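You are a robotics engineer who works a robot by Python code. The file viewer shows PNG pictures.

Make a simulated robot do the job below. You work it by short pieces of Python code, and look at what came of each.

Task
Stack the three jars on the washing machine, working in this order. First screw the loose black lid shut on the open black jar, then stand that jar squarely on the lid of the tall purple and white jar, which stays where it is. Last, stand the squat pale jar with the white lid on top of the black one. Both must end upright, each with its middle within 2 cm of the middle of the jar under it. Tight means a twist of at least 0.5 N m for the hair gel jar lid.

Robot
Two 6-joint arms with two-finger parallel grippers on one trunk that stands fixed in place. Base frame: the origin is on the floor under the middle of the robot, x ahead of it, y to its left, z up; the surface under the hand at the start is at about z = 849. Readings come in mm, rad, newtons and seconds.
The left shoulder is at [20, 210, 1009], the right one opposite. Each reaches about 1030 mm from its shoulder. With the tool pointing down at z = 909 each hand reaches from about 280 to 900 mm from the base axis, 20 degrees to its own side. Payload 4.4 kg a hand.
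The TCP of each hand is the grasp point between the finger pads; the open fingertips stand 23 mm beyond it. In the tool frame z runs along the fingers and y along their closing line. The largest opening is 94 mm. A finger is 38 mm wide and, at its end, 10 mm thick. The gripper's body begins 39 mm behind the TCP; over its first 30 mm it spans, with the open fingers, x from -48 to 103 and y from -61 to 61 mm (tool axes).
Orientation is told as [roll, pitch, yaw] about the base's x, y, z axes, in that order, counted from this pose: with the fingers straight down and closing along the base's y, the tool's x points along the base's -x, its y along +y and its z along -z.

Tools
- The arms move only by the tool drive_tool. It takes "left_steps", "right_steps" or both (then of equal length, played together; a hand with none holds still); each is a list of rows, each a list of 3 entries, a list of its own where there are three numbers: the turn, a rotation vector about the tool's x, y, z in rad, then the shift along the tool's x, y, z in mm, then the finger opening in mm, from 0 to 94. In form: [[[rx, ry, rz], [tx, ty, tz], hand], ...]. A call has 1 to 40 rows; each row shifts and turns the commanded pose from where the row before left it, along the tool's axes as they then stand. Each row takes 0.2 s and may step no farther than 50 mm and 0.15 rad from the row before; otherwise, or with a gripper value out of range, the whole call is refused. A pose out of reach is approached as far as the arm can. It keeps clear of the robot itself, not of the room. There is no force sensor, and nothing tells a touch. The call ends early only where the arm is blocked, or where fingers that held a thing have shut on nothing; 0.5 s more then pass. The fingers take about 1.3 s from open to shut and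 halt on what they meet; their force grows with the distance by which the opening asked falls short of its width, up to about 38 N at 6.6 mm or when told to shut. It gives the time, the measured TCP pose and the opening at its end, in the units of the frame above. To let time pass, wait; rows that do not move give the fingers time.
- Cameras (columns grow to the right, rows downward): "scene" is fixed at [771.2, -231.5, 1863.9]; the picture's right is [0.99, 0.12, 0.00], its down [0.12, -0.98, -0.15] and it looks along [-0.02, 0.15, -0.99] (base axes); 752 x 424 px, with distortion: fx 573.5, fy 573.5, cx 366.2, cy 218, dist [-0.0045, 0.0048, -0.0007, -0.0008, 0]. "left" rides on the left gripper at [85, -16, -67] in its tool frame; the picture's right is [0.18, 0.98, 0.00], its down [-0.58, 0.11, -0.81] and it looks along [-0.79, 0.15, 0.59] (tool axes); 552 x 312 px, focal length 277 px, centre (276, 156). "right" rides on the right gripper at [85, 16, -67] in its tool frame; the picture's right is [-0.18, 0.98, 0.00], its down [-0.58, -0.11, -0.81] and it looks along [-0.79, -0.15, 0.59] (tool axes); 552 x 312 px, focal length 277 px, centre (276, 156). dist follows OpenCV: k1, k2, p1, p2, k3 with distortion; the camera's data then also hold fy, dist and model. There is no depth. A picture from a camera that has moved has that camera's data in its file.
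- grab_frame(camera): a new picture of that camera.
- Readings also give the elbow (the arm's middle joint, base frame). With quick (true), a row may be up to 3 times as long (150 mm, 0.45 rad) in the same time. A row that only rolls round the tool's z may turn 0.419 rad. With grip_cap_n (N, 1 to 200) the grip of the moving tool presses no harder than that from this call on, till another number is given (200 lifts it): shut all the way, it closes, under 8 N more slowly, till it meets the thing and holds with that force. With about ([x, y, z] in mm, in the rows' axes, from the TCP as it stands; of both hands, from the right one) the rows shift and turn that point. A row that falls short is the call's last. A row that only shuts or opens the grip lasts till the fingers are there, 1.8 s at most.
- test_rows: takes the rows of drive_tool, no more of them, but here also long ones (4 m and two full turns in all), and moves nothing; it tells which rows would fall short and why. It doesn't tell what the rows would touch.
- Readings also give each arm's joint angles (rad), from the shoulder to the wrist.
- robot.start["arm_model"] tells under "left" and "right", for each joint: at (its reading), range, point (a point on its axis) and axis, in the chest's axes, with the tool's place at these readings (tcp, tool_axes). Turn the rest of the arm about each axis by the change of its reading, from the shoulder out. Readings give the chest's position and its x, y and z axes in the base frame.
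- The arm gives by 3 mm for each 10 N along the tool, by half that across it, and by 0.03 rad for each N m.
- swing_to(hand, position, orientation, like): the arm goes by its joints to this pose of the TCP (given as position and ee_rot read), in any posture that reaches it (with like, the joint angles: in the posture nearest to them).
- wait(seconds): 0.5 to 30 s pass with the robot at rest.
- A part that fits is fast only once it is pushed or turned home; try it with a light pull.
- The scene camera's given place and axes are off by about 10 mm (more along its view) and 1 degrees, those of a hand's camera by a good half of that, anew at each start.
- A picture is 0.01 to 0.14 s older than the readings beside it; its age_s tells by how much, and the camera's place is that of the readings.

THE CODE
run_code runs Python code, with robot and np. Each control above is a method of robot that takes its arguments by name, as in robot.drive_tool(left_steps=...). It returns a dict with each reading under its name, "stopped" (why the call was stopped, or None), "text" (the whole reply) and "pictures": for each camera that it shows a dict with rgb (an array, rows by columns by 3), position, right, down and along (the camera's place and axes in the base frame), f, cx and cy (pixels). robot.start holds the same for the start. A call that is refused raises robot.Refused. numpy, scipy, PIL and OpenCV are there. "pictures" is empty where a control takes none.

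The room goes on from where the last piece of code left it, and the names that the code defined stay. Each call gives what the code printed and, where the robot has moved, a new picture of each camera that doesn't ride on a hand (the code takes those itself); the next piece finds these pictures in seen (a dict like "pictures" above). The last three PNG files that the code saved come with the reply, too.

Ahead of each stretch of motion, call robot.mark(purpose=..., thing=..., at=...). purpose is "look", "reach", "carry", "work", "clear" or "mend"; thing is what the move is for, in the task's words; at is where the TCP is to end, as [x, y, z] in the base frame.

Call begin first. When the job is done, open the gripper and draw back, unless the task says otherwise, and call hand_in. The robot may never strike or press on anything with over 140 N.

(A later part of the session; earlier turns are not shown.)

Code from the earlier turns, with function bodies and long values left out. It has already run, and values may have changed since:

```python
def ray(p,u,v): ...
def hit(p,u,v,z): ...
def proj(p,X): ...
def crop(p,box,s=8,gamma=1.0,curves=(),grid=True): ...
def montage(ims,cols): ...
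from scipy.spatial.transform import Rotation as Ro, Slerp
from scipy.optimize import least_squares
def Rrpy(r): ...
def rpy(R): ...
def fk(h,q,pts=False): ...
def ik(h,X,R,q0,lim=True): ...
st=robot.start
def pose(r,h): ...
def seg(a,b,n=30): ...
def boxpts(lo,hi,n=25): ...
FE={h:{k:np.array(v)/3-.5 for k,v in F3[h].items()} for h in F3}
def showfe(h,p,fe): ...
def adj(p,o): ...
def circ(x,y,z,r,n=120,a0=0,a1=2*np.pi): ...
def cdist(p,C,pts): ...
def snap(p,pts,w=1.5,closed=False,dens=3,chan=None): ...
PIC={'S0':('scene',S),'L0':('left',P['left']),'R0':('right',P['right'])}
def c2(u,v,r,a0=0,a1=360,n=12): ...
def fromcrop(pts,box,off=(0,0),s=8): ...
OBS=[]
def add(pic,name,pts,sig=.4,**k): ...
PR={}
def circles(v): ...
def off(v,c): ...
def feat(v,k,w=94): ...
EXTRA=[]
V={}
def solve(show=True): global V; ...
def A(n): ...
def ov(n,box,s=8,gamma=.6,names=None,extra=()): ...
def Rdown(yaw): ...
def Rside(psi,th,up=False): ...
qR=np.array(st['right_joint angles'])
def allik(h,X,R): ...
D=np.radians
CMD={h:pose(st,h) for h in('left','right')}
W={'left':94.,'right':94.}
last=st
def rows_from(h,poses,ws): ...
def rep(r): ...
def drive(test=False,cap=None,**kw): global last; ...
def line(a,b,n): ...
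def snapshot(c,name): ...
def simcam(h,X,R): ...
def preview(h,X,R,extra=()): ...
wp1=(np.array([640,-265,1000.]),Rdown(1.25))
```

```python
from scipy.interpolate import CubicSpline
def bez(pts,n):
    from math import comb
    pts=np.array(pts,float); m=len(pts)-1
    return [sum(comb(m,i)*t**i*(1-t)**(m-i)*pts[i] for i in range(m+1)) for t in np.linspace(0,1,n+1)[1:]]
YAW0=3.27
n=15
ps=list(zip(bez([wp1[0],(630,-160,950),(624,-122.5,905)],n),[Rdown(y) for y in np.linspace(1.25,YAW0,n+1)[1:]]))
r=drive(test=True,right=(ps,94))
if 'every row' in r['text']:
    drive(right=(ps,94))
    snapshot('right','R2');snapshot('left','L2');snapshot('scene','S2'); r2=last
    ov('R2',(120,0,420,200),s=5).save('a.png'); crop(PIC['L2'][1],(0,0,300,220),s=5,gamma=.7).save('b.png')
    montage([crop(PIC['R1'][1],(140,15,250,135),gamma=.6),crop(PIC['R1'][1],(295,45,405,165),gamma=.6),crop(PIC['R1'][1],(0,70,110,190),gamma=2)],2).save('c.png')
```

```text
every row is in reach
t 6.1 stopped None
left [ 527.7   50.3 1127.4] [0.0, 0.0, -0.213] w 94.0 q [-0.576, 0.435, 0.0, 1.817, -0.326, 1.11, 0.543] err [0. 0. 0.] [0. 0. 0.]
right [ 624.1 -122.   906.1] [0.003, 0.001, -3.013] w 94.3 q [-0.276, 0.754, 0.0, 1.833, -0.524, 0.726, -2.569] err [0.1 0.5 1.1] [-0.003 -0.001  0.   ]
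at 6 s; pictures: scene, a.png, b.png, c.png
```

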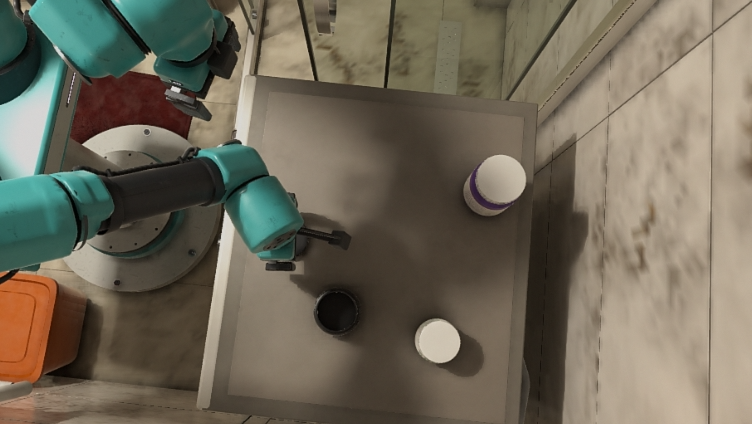

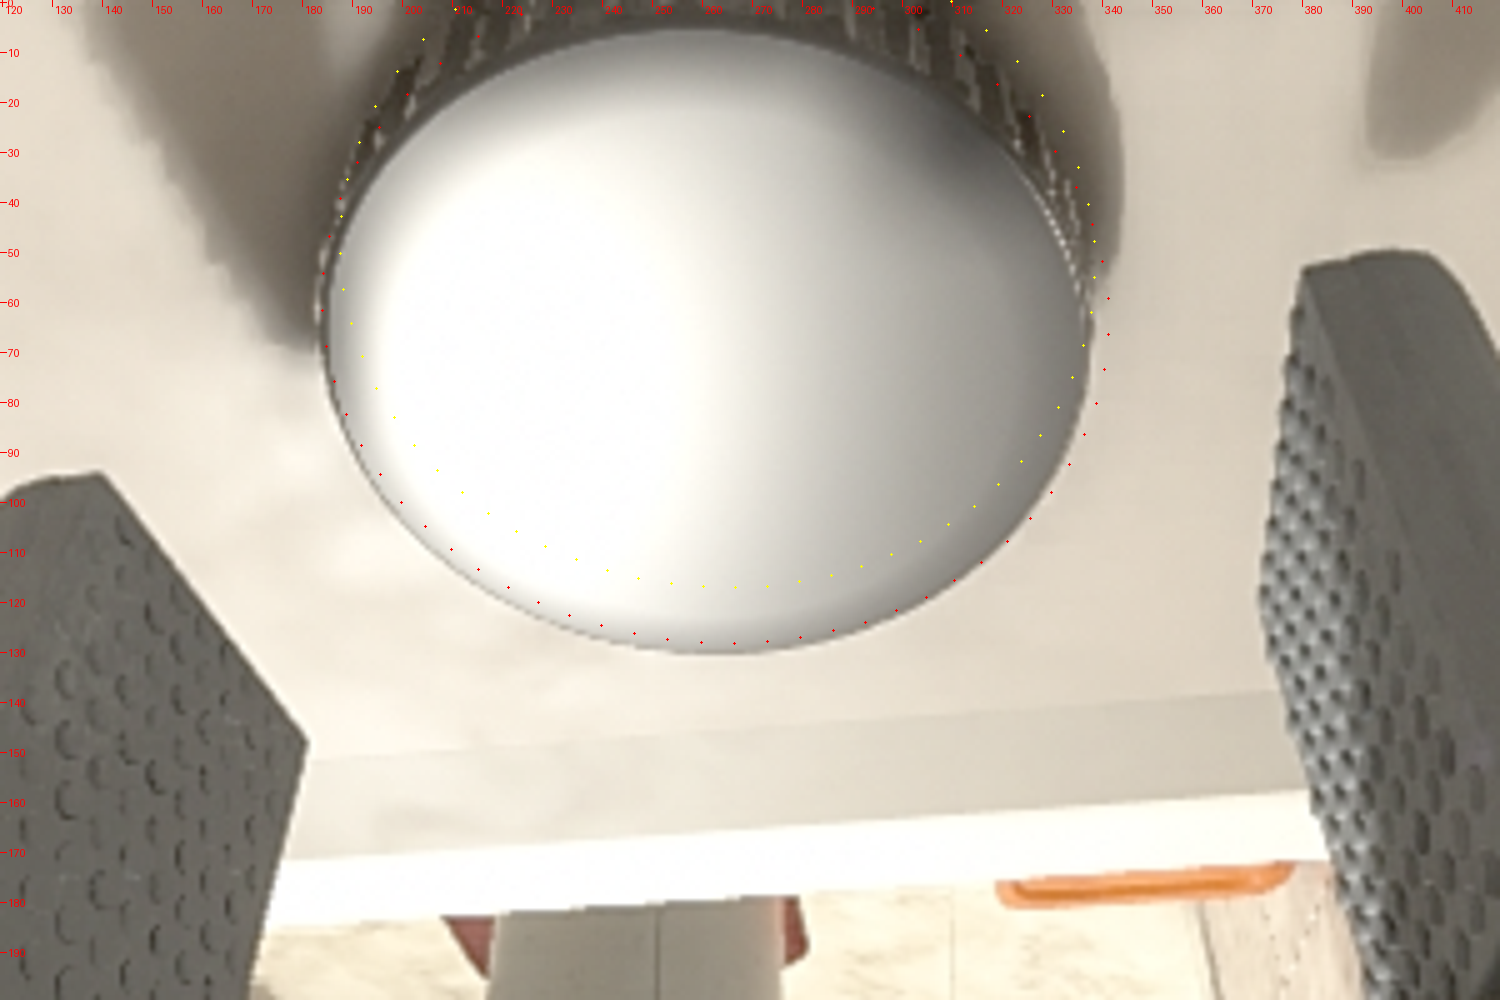

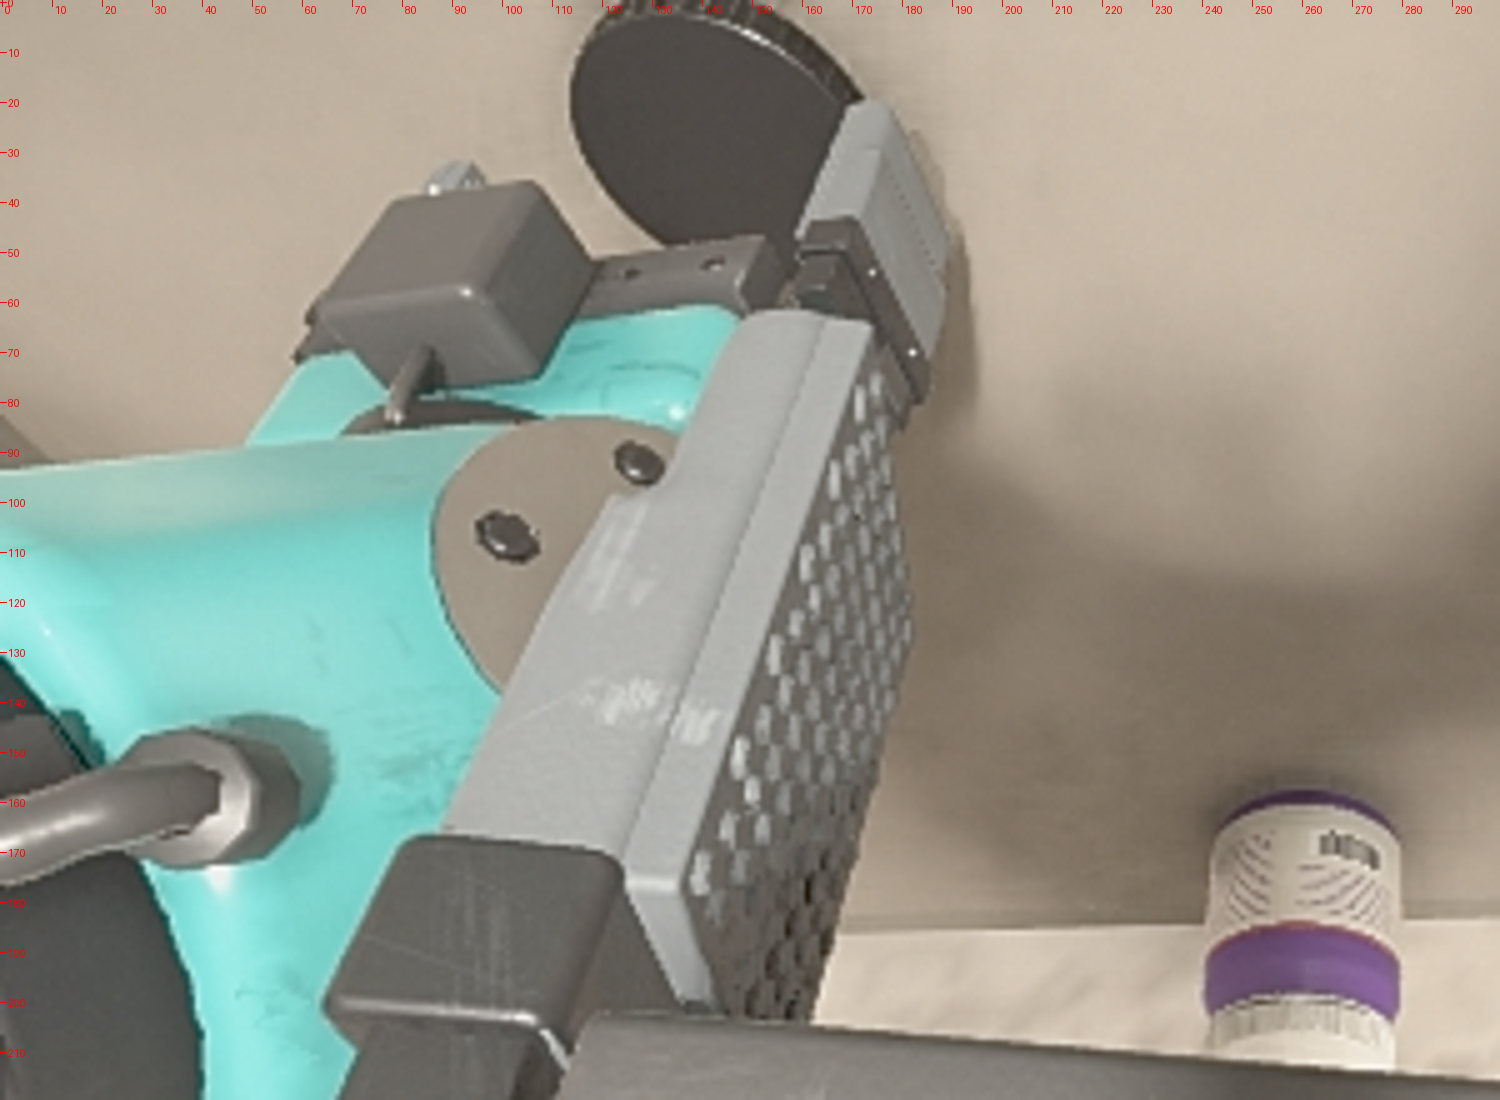

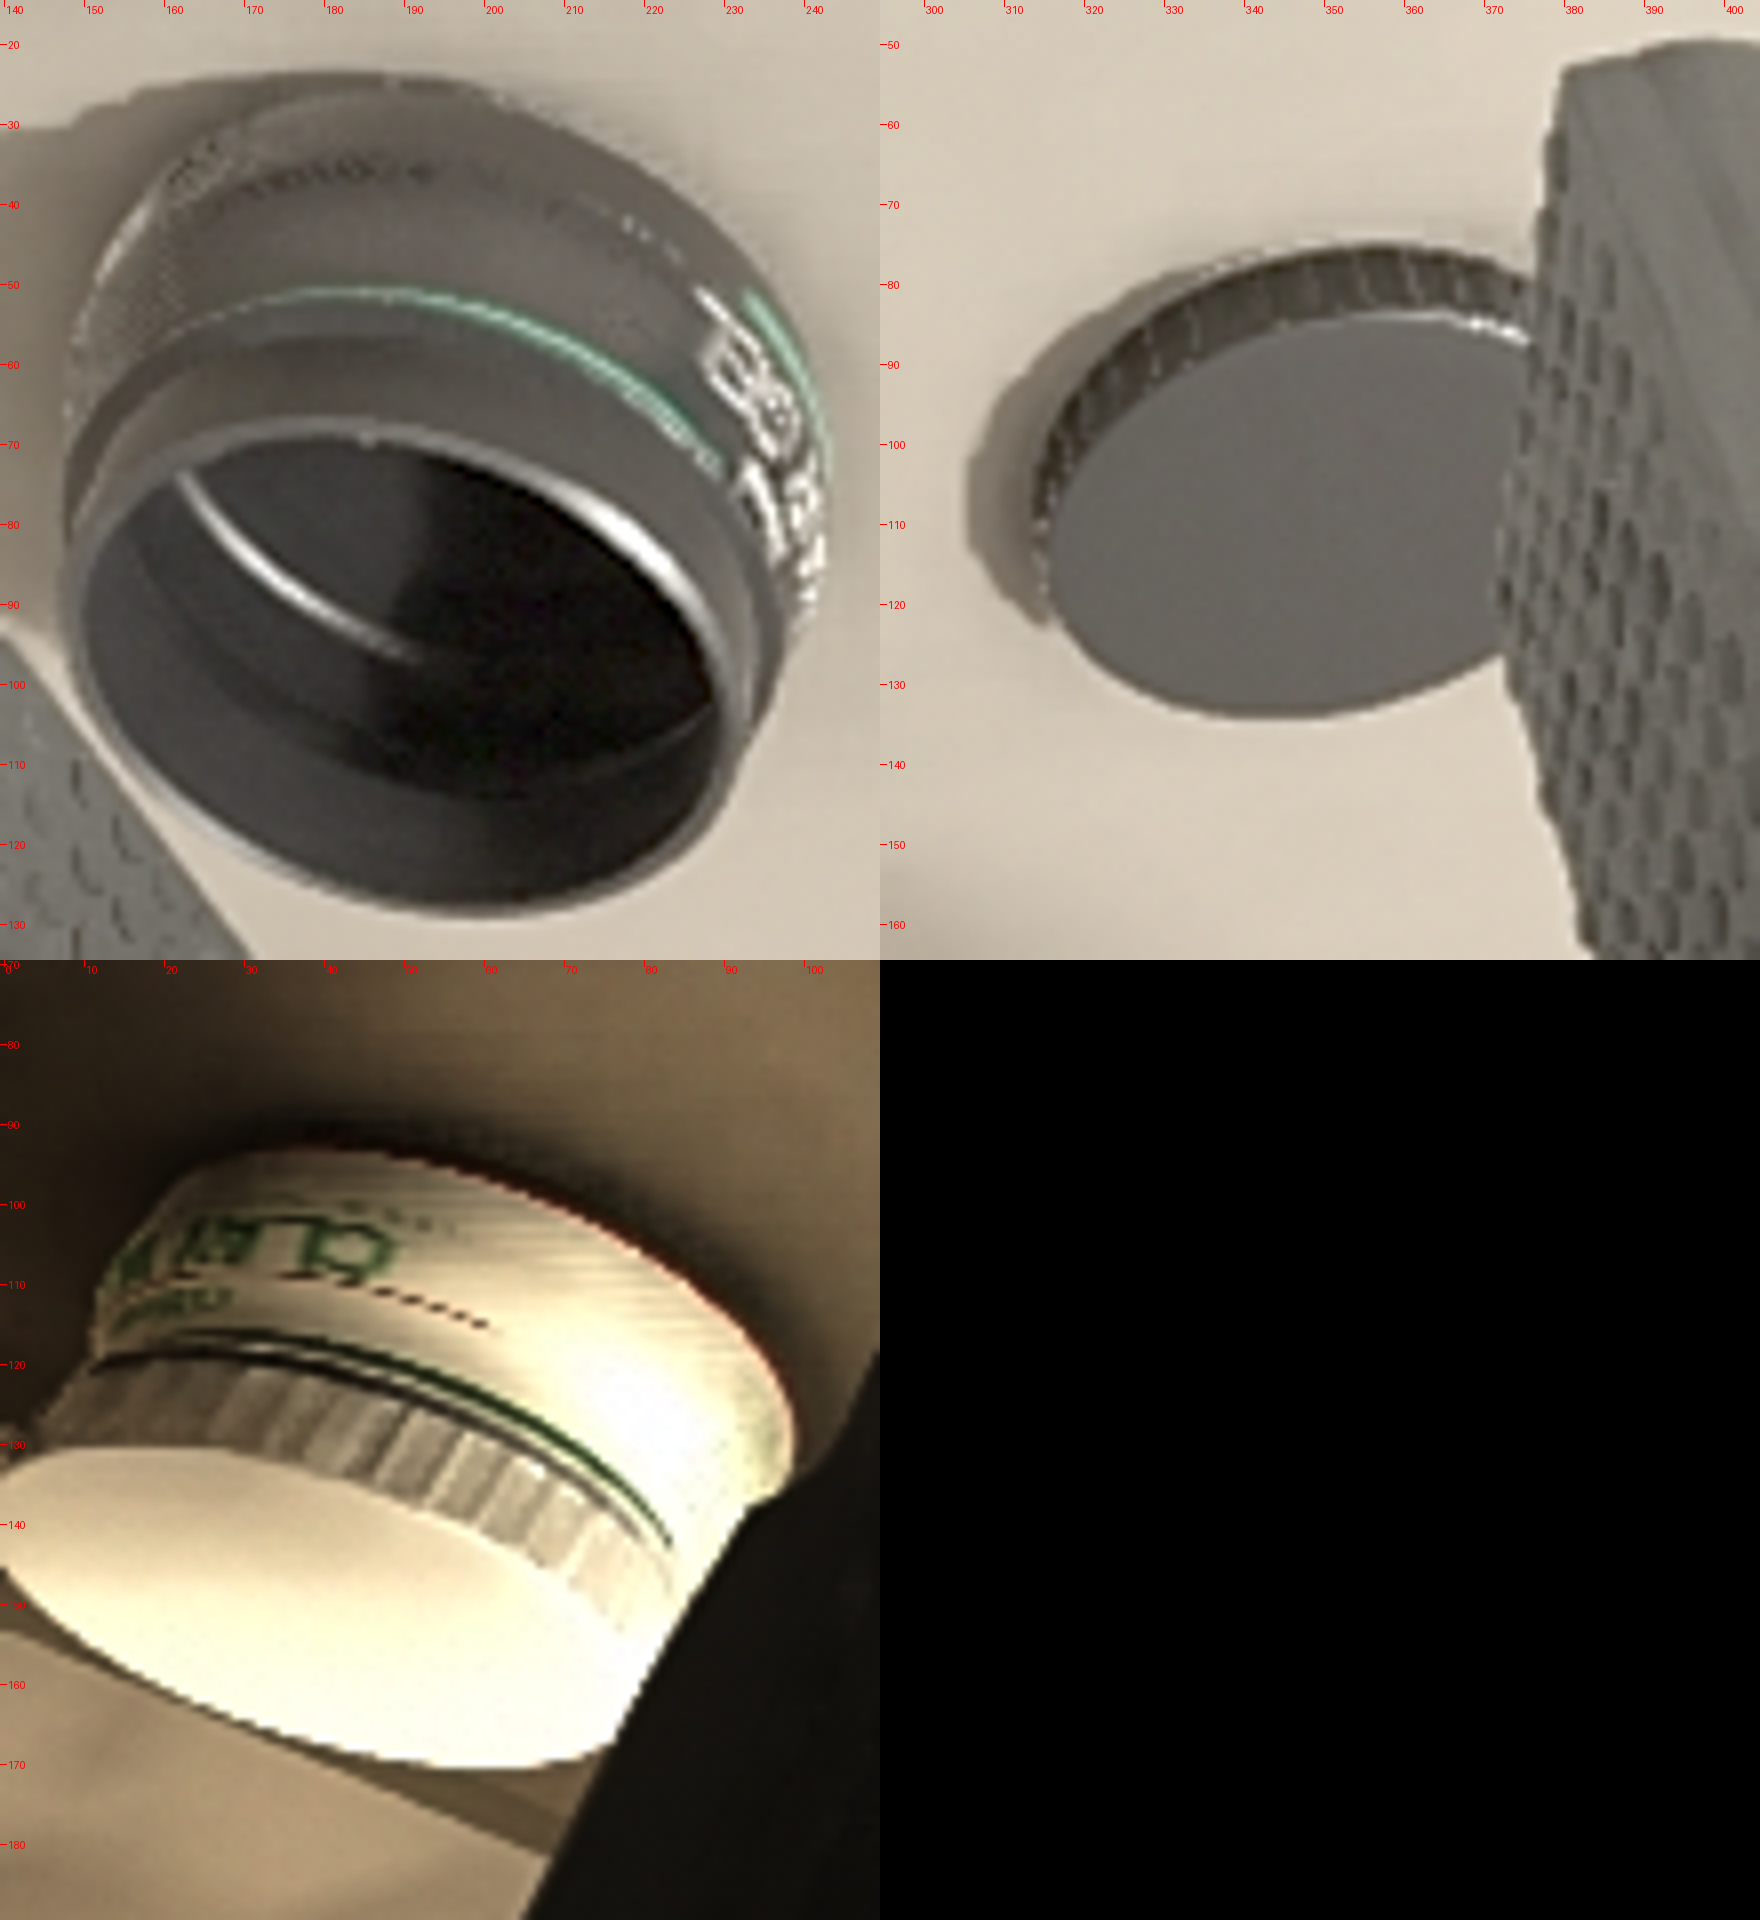

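```python
OBS[:]=[o for o in OBS if not (o[0]=='S0' and o[1]=='jarsh')]
OBS[:]=[(a,b,c,max(d,.7)) if (b in('purbot','jarbot','palebot') or a=='S0') else (a,b,c,d) for a,b,c,d in OBS]
add('R2','lidtop',fromcrop([(325,370),(360,465),(450,565),(580,635),(720,655),(860,628),(980,555),(1060,455),(1090,360)],(120,0),s=5))
add('R2','lidflat',fromcrop([(385,160),(470,88),(580,42),(700,27),(820,45),(900,75)],(120,0),s=5),sig=.8)
add('R1','lidtop',fromcrop([(1065,635),(1120,685),(1200,712),(1290,719),(1400,700),(1490,662)],(295,45),(880,0)))
add('R1','lidflat',fromcrop([(1075,475),(1130,405),(1210,355),(1300,323),(1350,316)],(295,45),(880,0)),sig=.8,w=1)
add('R1','lidbot',fromcrop([(1050,430),(1100,360),(1170,302),(1260,262),(1370,244),(1460,254),(1520,272)],(295,45),(880,0)))
add('R1','jartop',fromcrop([(330,897),(400,914),(490,919),(580,904),(660,866),(715,812)],(140,15)))
add('R1','jarin',fromcrop([(85,590),(110,525),(170,472),(250,442),(330,436),(420,449),(520,485),(610,545),(680,625),(715,705)],(140,15)),w=1.2)
add('R1','jarin',fromcrop([(85,640),(110,712),(170,785),(250,845),(330,880)],(140,15)),w=1.2)
add('R1','jarbot',fromcrop([(510,105),(580,132),(660,182),(730,245),(790,320)],(140,15)),sig=.6)
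OBS.append(('R1','green',fromcrop([(185,330),(240,303),(310,292),(390,294),(470,311),(550,342),(630,392),(690,442),(717,467)],(140,15)),.5))
OBS.append(('L0','green',fromcrop([(800,213),(850,209),(910,217),(980,243),(1050,282),(1110,332)],(60,60),(640,0)),.5))
OBS.append(('R1','neckbase',fromcrop([(85,490),(120,430),(180,382),(260,354),(340,348)],(140,15)),1))
add('R1','paletop',fromcrop([(10,1582),(80,1640),(200,1705),(340,1752),(470,1770),(570,1760)],(0,70),(0,960)))
add('R1','paletop',fromcrop([(20,1465),(100,1446),(200,1448),(300,1468),(400,1503)],(0,70),(0,960)),sig=.8)
add('R1','palebot',fromcrop([(240,1152),(320,1143),(420,1155),(540,1195),(650,1255),(740,1330),(785,1395)],(0,70),(0,960)),sig=.7)
PR.update(lch=(1,.7),gh=(36,5),gr=(38,2),nb=(38,4),jw=(2,1))
_c0=circles
def circles(v):
    C=_c0(v); C.pop('jarsh')
    C['lidflat']=(v['lx'],v['ly'],v['tz']+v['lh'],v['lr']-v['lch']); C['lidtop']=(v['lx'],v['ly'],v['tz']+v['lh']-.3*v['lch'],v['lr']-.5*v['lch'])
    C['green']=(v['jx'],v['jy'],v['tz']+v['gh'],v['gr']); C['neckbase']=(v['jx'],v['jy'],v['tz']+v['nb'],v['jri']+v['jw'])
    return C
solve()
montage([ov('R1',(140,15,250,135)),ov('R1',(295,45,405,165)),ov('R1',(0,70,110,190),gamma=2),ov('R2',(170,0,346,150),s=5)],2).save('c.png')
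```

```text
S0 lidtop 30 mean -0.44 rms 0.76
S0 jarin 24 mean -0.05 rms 0.50
S0 paletop 18 mean -0.11 rms 0.24
S0 purtop 24 mean -0.01 rms 0.22
S0 purbot 16 mean -0.17 rms 0.42
L0 lidtop 29 mean -0.15 rms 0.23
L0 lidbot 11 mean 0.01 rms 0.22
L0 jartop 15 mean 0.29 rms 0.34
L0 jarin 6 mean 0.04 rms 0.69
L0 jarbot 16 mean 0.21 rms 0.26
L0 purbot 11 mean 0.30 rms 0.93
L0 purtop 11 mean -0.03 rms 0.59
R0 palebot 7 mean -0.39 rms 0.49
R0 paletop 5 mean 0.19 rms 0.76
R2 lidtop 69 mean 0.30 rms 0.39
R2 lidflat 37 mean 0.26 rms 0.30
R1 lidtop 19 mean -0.48 rms 0.56
R1 lidflat 13 mean -0.72 rms 0.82
R1 lidbot 22 mean -0.08 rms 0.27
R1 jartop 17 mean -0.07 rms 0.13
R1 jarin 33 mean -0.02 rms 0.28
R1 jarin 14 mean -0.07 rms 0.49
R1 jarbot 14 mean -0.07 rms 0.74
R1 green 9 mean 0.11 rms 0.41
L0 green 6 mean -0.15 rms 0.23
R1 neckbase 5 mean -0.33 rms 0.50
R1 paletop 25 mean -0.13 rms 0.19
R1 paletop 16 mean 0.04 rms 0.27
R1 palebot 26 mean 0.43 rms 0.62
left [-0.1 -0.  -0.7  0.  -0.4 -0.1 -0.4  0.3 -0.2 -0.3  0.3 -0.9 -0.  -0.   0.1 -0.   0.1  0.1 -0.1  0.  -0.4 -0.1 -0.4 -0.1]
right [-0.4 -0.  -0.8  0.   0.2  0.4 -0.8 -0.2 -0.3  0.7  0.1  0.3 -0.   0.5  0.1  0.3  0.1 -0.5 -0.  -0.3 -0.3  1.2 -0.5 -0.6]
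scene0=9.5±7.5 scene1=-1.8±6.9 scene2=-21.3±3.6 scene3=6.0±6.8 scene4=3.3±7.2 scene5=19.9±3.2 left0=-13.5±1.3 left1=3.7±1.0 left2=-5.2±0.8 left3=-3.1±0.1 left4=-4.1±0.4 left5=-5.1±0.5 right0=-2.3±1.5 right1=-0.5±1.4 right2=12.1±0.9 right3=5.9±0.2 right4=-1.2±0.4 right5=1.6±0.4 tz=852.5±0.4 lx=624.6±0.2 ly=-122.2±0.1 lh=10.9±0.5 lr=37.0±0.3 jx=728.8±0.3 jy=-234.7±0.3 jh=45.9±0.5 jri=31.2±0.1 jw=2.3±0.3 jrb=40.1±1.5 jsh=42.0±5.0 jdr=1.4±1.4 px=901.9±1.0 py=-259.7±0.5 ph=48.5±0.6 pr=32.9±0.3 pdr=1.4±0.7 ux=959.4±1.5 uy=4.1±1.3 uh=112.4±1.3 ur=39.2±0.8 urb=39.8±1.1 tx=18.1±0.2 tzz=22.6±0.5 fy=47.5±0.2 bx=18.0±0.3 bz=-28.0±0.4 Bx=26.0±0.3 Bz=-47.9±0.4 B1=39.1±0.2 B2=21.4±0.1 rx=25.1±0.5 rz=-39.0±0.5 ry=46.9±0.4 lch=1.8±0.3 gh=30.3±1.0 gr=35.8±0.7 nb=35.3±1.0
at 6 s; pictures: c.png
```

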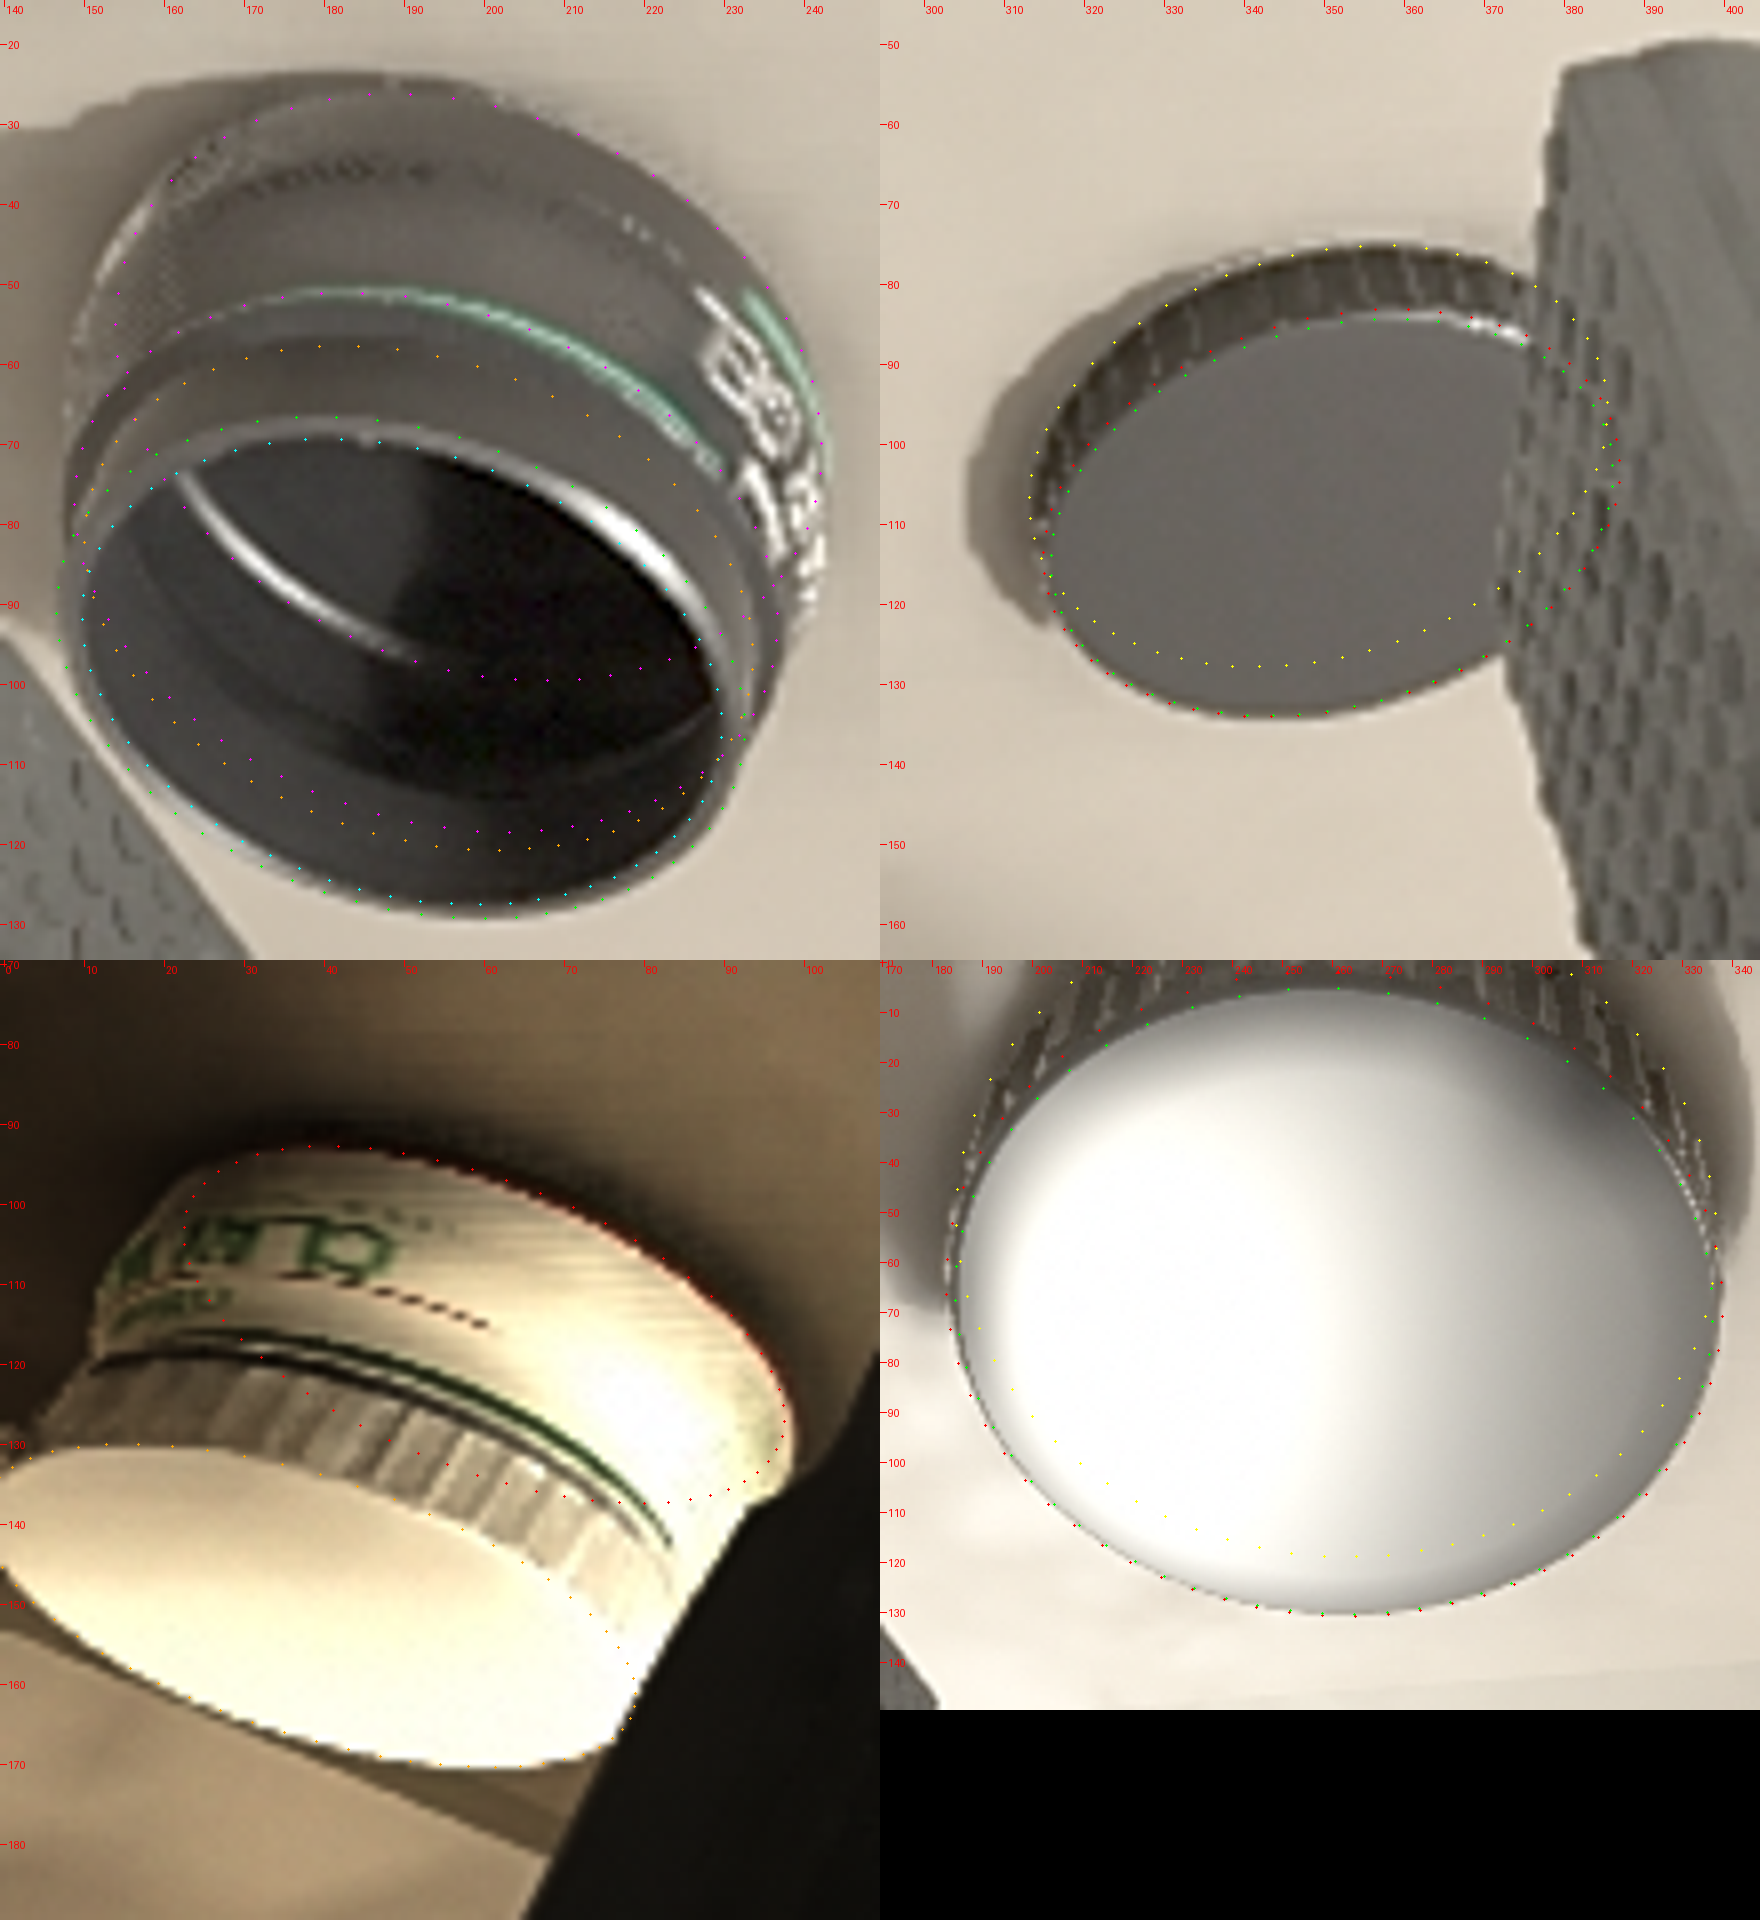

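```python
def addnoise(n):
    for i in range(6): PR[f'{n}_{i}']=(0,1.0 if i<3 else .3)
for n in('L0','R0','R1','R2'): addnoise(n)
PR.update(pp=(-.5,.3),eb=(0,.3))
def adjn(v,n,noise=True):
    c,p=PIC[n]; o=off(v,c)
    if noise and f'{n}_0' in v: o=o+off(v,n+'_')
    q=adj(p,o); q['cx']=p['cx']+v.get('pp',0); q['cy']=p['cy']+v.get('pp',0); return q
def A(n): return adjn(V,n)
def solve(show=True):
    global V
    K=list(PR); m=np.array([PR[k][0] for k in K],float); sg=np.array([PR[k][1] for k in K],float)
    used=set(o[0] for o in OBS)
    def res(x,verb=False):
        v=dict(zip(K,x)); o=[(x-m)/sg]; C=circles(v); AA={n:adjn(v,n) for n in used}
        for pic,name,pts,sig in OBS:
            d=cdist(AA[pic],circ(*C[name]),pts); o.append(d/sig*min(1,np.sqrt(6/len(d))))
            if verb: print(pic,name,'%.2f/%.2f'%(d.mean(),np.sqrt((d**2).mean())),end='; ')
        for h,pic in(('left','L0'),('right','R0')):
            X,R=pose(st,h); a=adjn(v,pic,False)
            for k,uv in FE[h].items():
                d=proj(a,R@feat(v,k)+X)[0]-uv; o.append(d/{'B':.25,'t':.5,'b':.7,'r':1}[k[0]]/(2 if k[:2]=='tm' else 1))
        for e in EXTRA: o.append(e(v,verb))
        return np.concatenate(o)
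    x0=np.array([V.get(k,PR[k][0]) for k in K],float)
    s=least_squares(res,x0,loss='soft_l1',f_scale=2,x_scale=sg,max_nfev=25); V=dict(zip(K,s.x)); sd=np.sqrt(np.diag(np.linalg.inv(s.jac.T@s.jac)))
    if show: res(s.x,True)
    print('\ncost',s.cost,' '.join(f'{k}={a:.1f}±{b:.1f}' for k,a,b in zip(K,s.x,sd) if '_' not in k))
solve()
```

```text
S0 lidtop -0.40/0.72; S0 jarin -0.06/0.49; S0 paletop -0.06/0.27; S0 purtop -0.01/0.25; S0 purbot -0.14/0.41; L0 lidtop -0.05/0.17; L0 lidbot 0.07/0.23; L0 jartop 0.28/0.33; L0 jarin 0.05/0.71; L0 jarbot 0.20/0.25; L0 purbot 0.24/0.94; L0 purtop -0.04/0.63; R0 palebot -0.04/0.40; R0 paletop 0.02/0.48; R2 lidtop 0.13/0.25; R2 lidflat 0.19/0.24; R1 lidtop -0.21/0.29; R1 lidflat -0.43/0.55; R1 lidbot -0.07/0.19; R1 jartop -0.05/0.13; R1 jarin -0.02/0.27; R1 jarin -0.07/0.48; R1 jarbot -0.07/0.74; R1 green 0.11/0.41; L0 green -0.16/0.24; R1 neckbase -0.33/0.52; R1 paletop -0.04/0.14; R1 paletop 0.13/0.30; R1 palebot 0.10/0.39; 
cost 69.92605631476185 scene0=9.3±7.5 scene1=-3.7±6.9 scene2=-22.4±3.7 scene3=6.7±6.9 scene4=2.0±7.3 scene5=15.5±3.7 left0=-10.5±2.2 left1=1.8±1.7 left2=-4.6±0.9 left3=-3.1±0.2 left4=-3.9±0.5 left5=-5.6±0.7 right0=0.1±2.4 right1=-3.4±1.8 right2=11.2±0.9 right3=6.0±0.2 right4=-1.1±0.5 right5=1.3±0.6 tz=851.5±0.8 lx=623.8±0.4 ly=-122.3±0.3 lh=10.9±0.6 lr=37.1±0.3 jx=728.4±0.5 jy=-235.1±0.4 jh=46.0±0.6 jri=31.3±0.2 jw=2.4±0.3 jrb=40.2±1.5 jsh=42.0±5.0 jdr=1.4±1.4 px=902.9±1.2 py=-260.0±0.6 ph=48.1±0.6 pr=33.2±0.3 pdr=1.6±0.7 ux=960.1±1.6 uy=5.0±1.4 uh=112.6±1.4 ur=39.6±0.8 urb=40.1±1.1 tx=18.2±0.2 tzz=22.6±0.6 fy=47.7±0.3 bx=18.0±0.3 bz=-28.1±0.6 Bx=25.9±0.4 Bz=-48.1±0.6 B1=39.3±0.3 B2=21.6±0.2 rx=25.1±0.5 rz=-39.2±0.6 ry=47.1±0.4 lch=1.4±0.4 gh=30.4±1.0 gr=35.9±0.7 nb=35.4±1.1 pp=-0.6±0.3 eb=0.0±0.3
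at 6 s; pictures: none, as the robot has not moved
```

```python
g=(np.array([623.9,-122.7,876.]),Rdown(YAW0))
ps=line(CMD['right'],g,3)+[g,g]
drive(right=(ps,[90,86,84,84,0]))
snapshot('right','R3');snapshot('left','L3'); r3=last
ov('R3',(100,0,440,220),s=5).save('a.png'); ov('L3',(50,0,220,110),s=8,gamma=.7).save('b.png')
```

```text
t 8.5 stopped None
left [ 527.7   50.3 1127.4] [0.0, 0.0, -0.213] w 94.0 q [-0.576, 0.435, 0.0, 1.817, -0.326, 1.11, 0.543] err [0. 0. 0.] [0. 0. 0.]
right [ 624.6 -123.1  875.9] [0.003, 0.001, -3.013] w 72.2 q [-0.257, 0.794, 0.0, 1.85, -0.567, 0.674, -2.536] err [ 0.7 -0.4 -0.1] [-0.003 -0.001  0.   ]
at 9 s; pictures: scene, a.png, b.png
```

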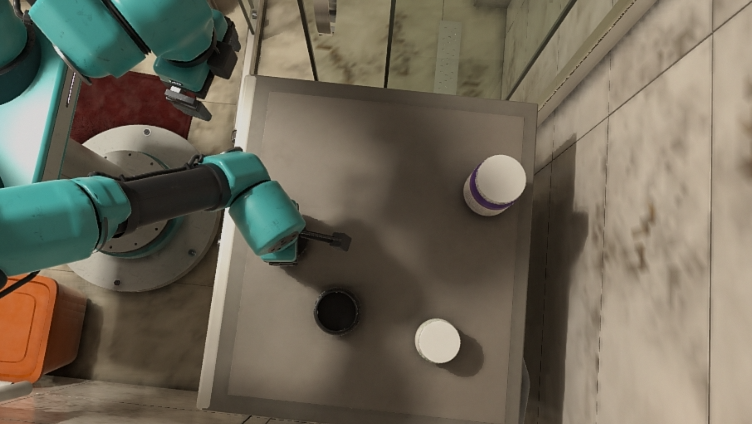

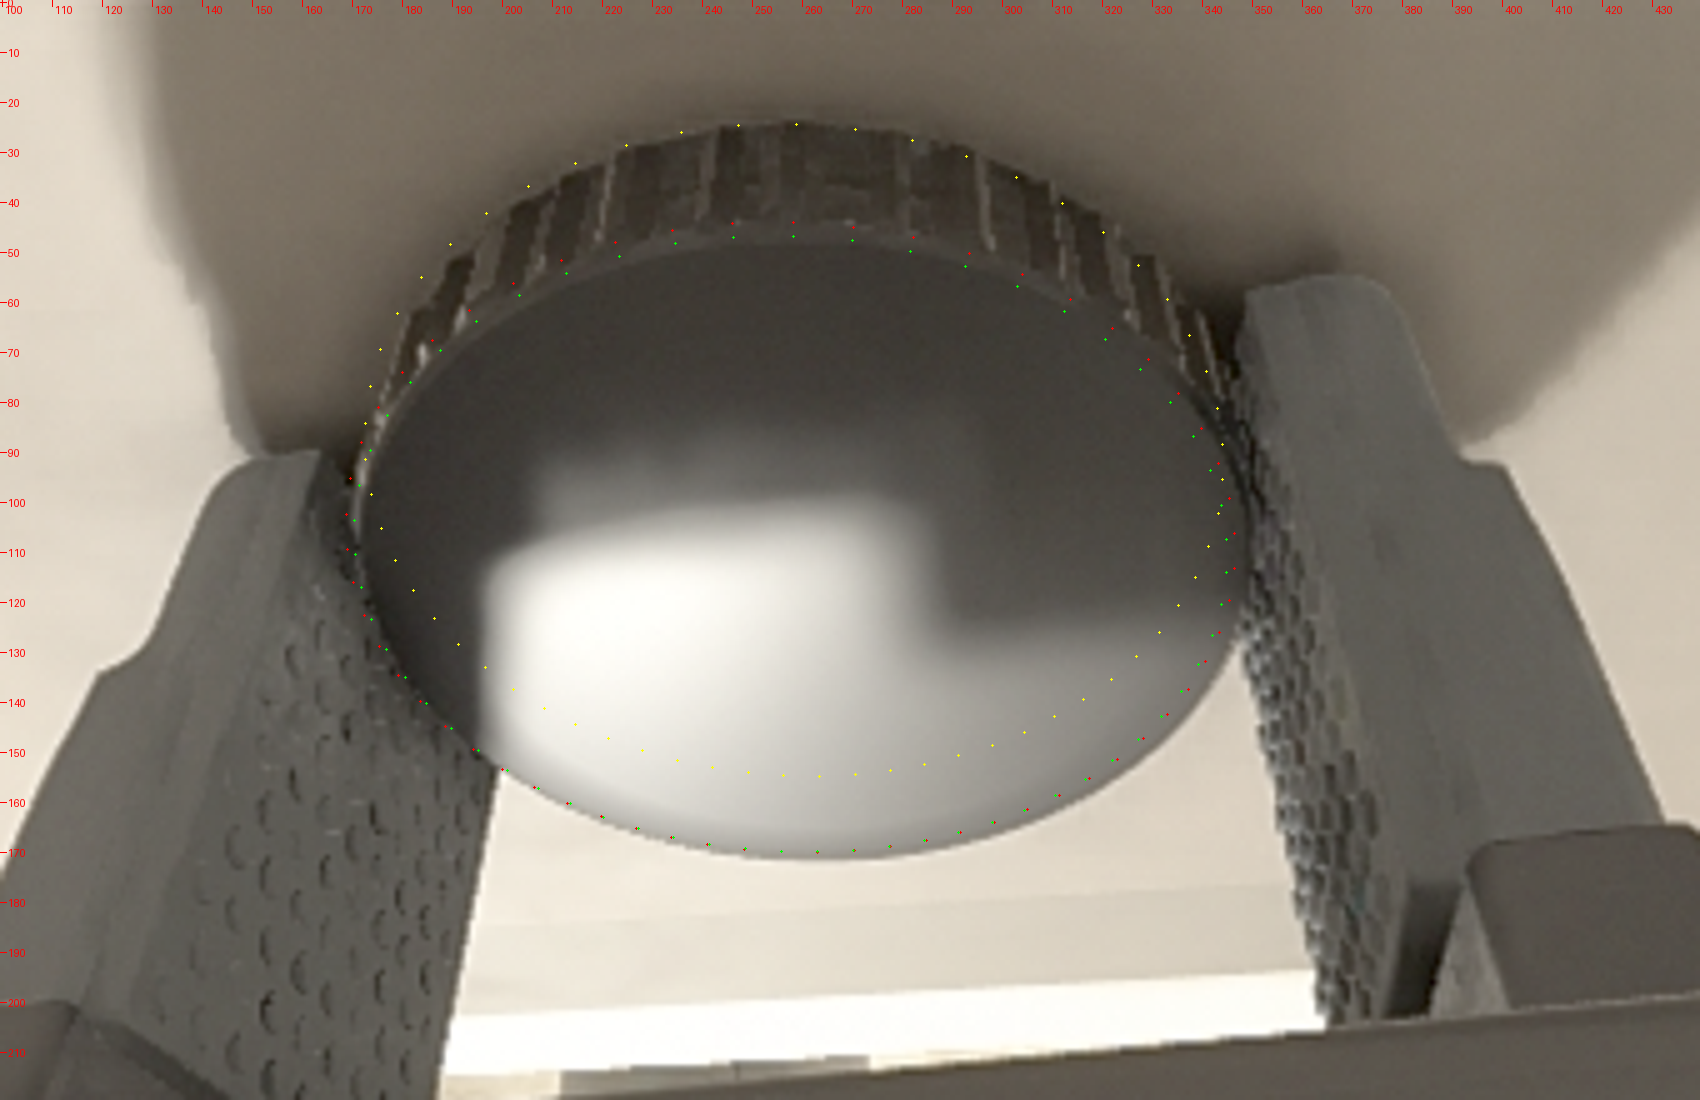

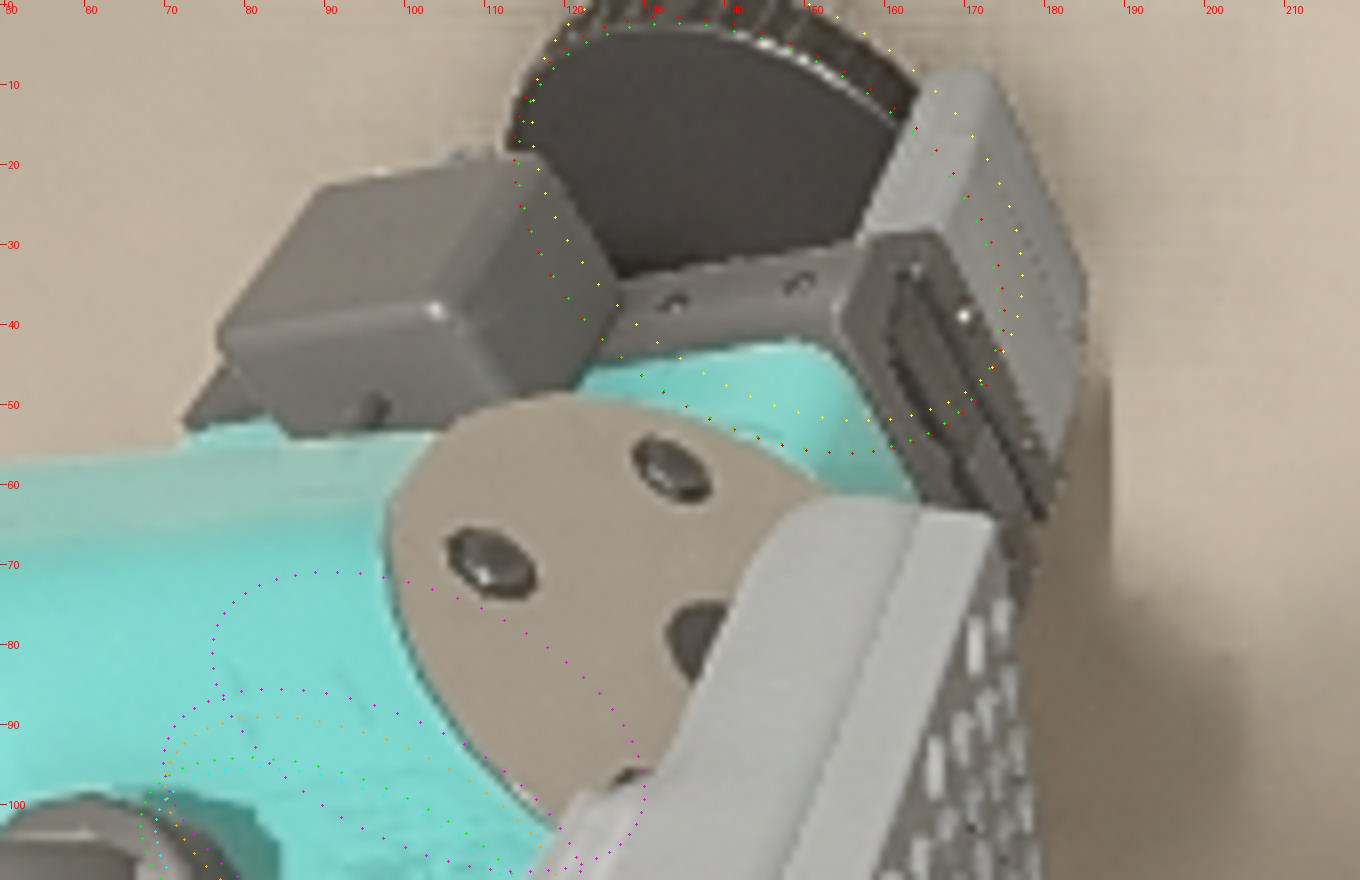

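```python
robot.mark(purpose='carry',thing='loose black lid',at=[728.5,-235,915])
J=np.array([728.6,-235.1])
pts=bez([g[0],(624,-123,950),(680,-183,965),(J[0],J[1],960),(J[0],J[1],927.5)],10)
print(np.array(pts))
ps=[(p,Rdown(YAW0)) for p in pts]
r=drive(test=True,right=(ps,0))
if 'every row' in r['text']:
    drive(right=(ps,0))
    snapshot('right','R4');snapshot('left','L4'); r4=last
    def lidcurves(r):
        X,R=pose(r,'right'); return [(circ(-.5,0,24.5,37,60)@R.T+X,'red'),(circ(-.5,0,13.5,35.7,60)@R.T+X,'yellow')]
    ov('R4',(100,0,440,220),s=5,extra=lidcurves(last)).save('a.png'); montage([ov('L4',(30,50,150,170),s=8,extra=lidcurves(last)),crop(PIC['L4'][1],(30,50,150,170),s=8,gamma=.6)],2).save('b.png')
```

```text
[[ 627.043 -126.134  902.211]
 [ 635.406 -135.142  922.214]
 [ 647.549 -148.187  936.775]
 [ 662.085 -163.785  946.554]
 [ 677.681 -180.512  952.094]
 [ 693.057 -196.998  953.83 ]
 [ 706.985 -211.929  952.083]
 [ 718.29  -224.048  947.066]
 [ 725.851 -232.153  938.875]
 [ 728.6   -235.1    927.5  ]]
every row is in reach
t 11.0 stopped None
left [ 527.8   50.3 1127.4] [0.0, 0.0, -0.213] w 94.0 q [-0.576, 0.435, 0.0, 1.817, -0.326, 1.11, 0.543] err [0.1 0.  0. ] [0. 0. 0.]
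right [ 728.  -235.9  927.1] [0.003, 0.001, -3.012] w 72.2 q [-0.105, 0.841, 0.0, 1.424, -0.435, 0.96, -2.901] err [-0.6 -0.8 -0.4] [-0.003 -0.001  0.001]
at 11 s; pictures: scene, a.png, b.png
```

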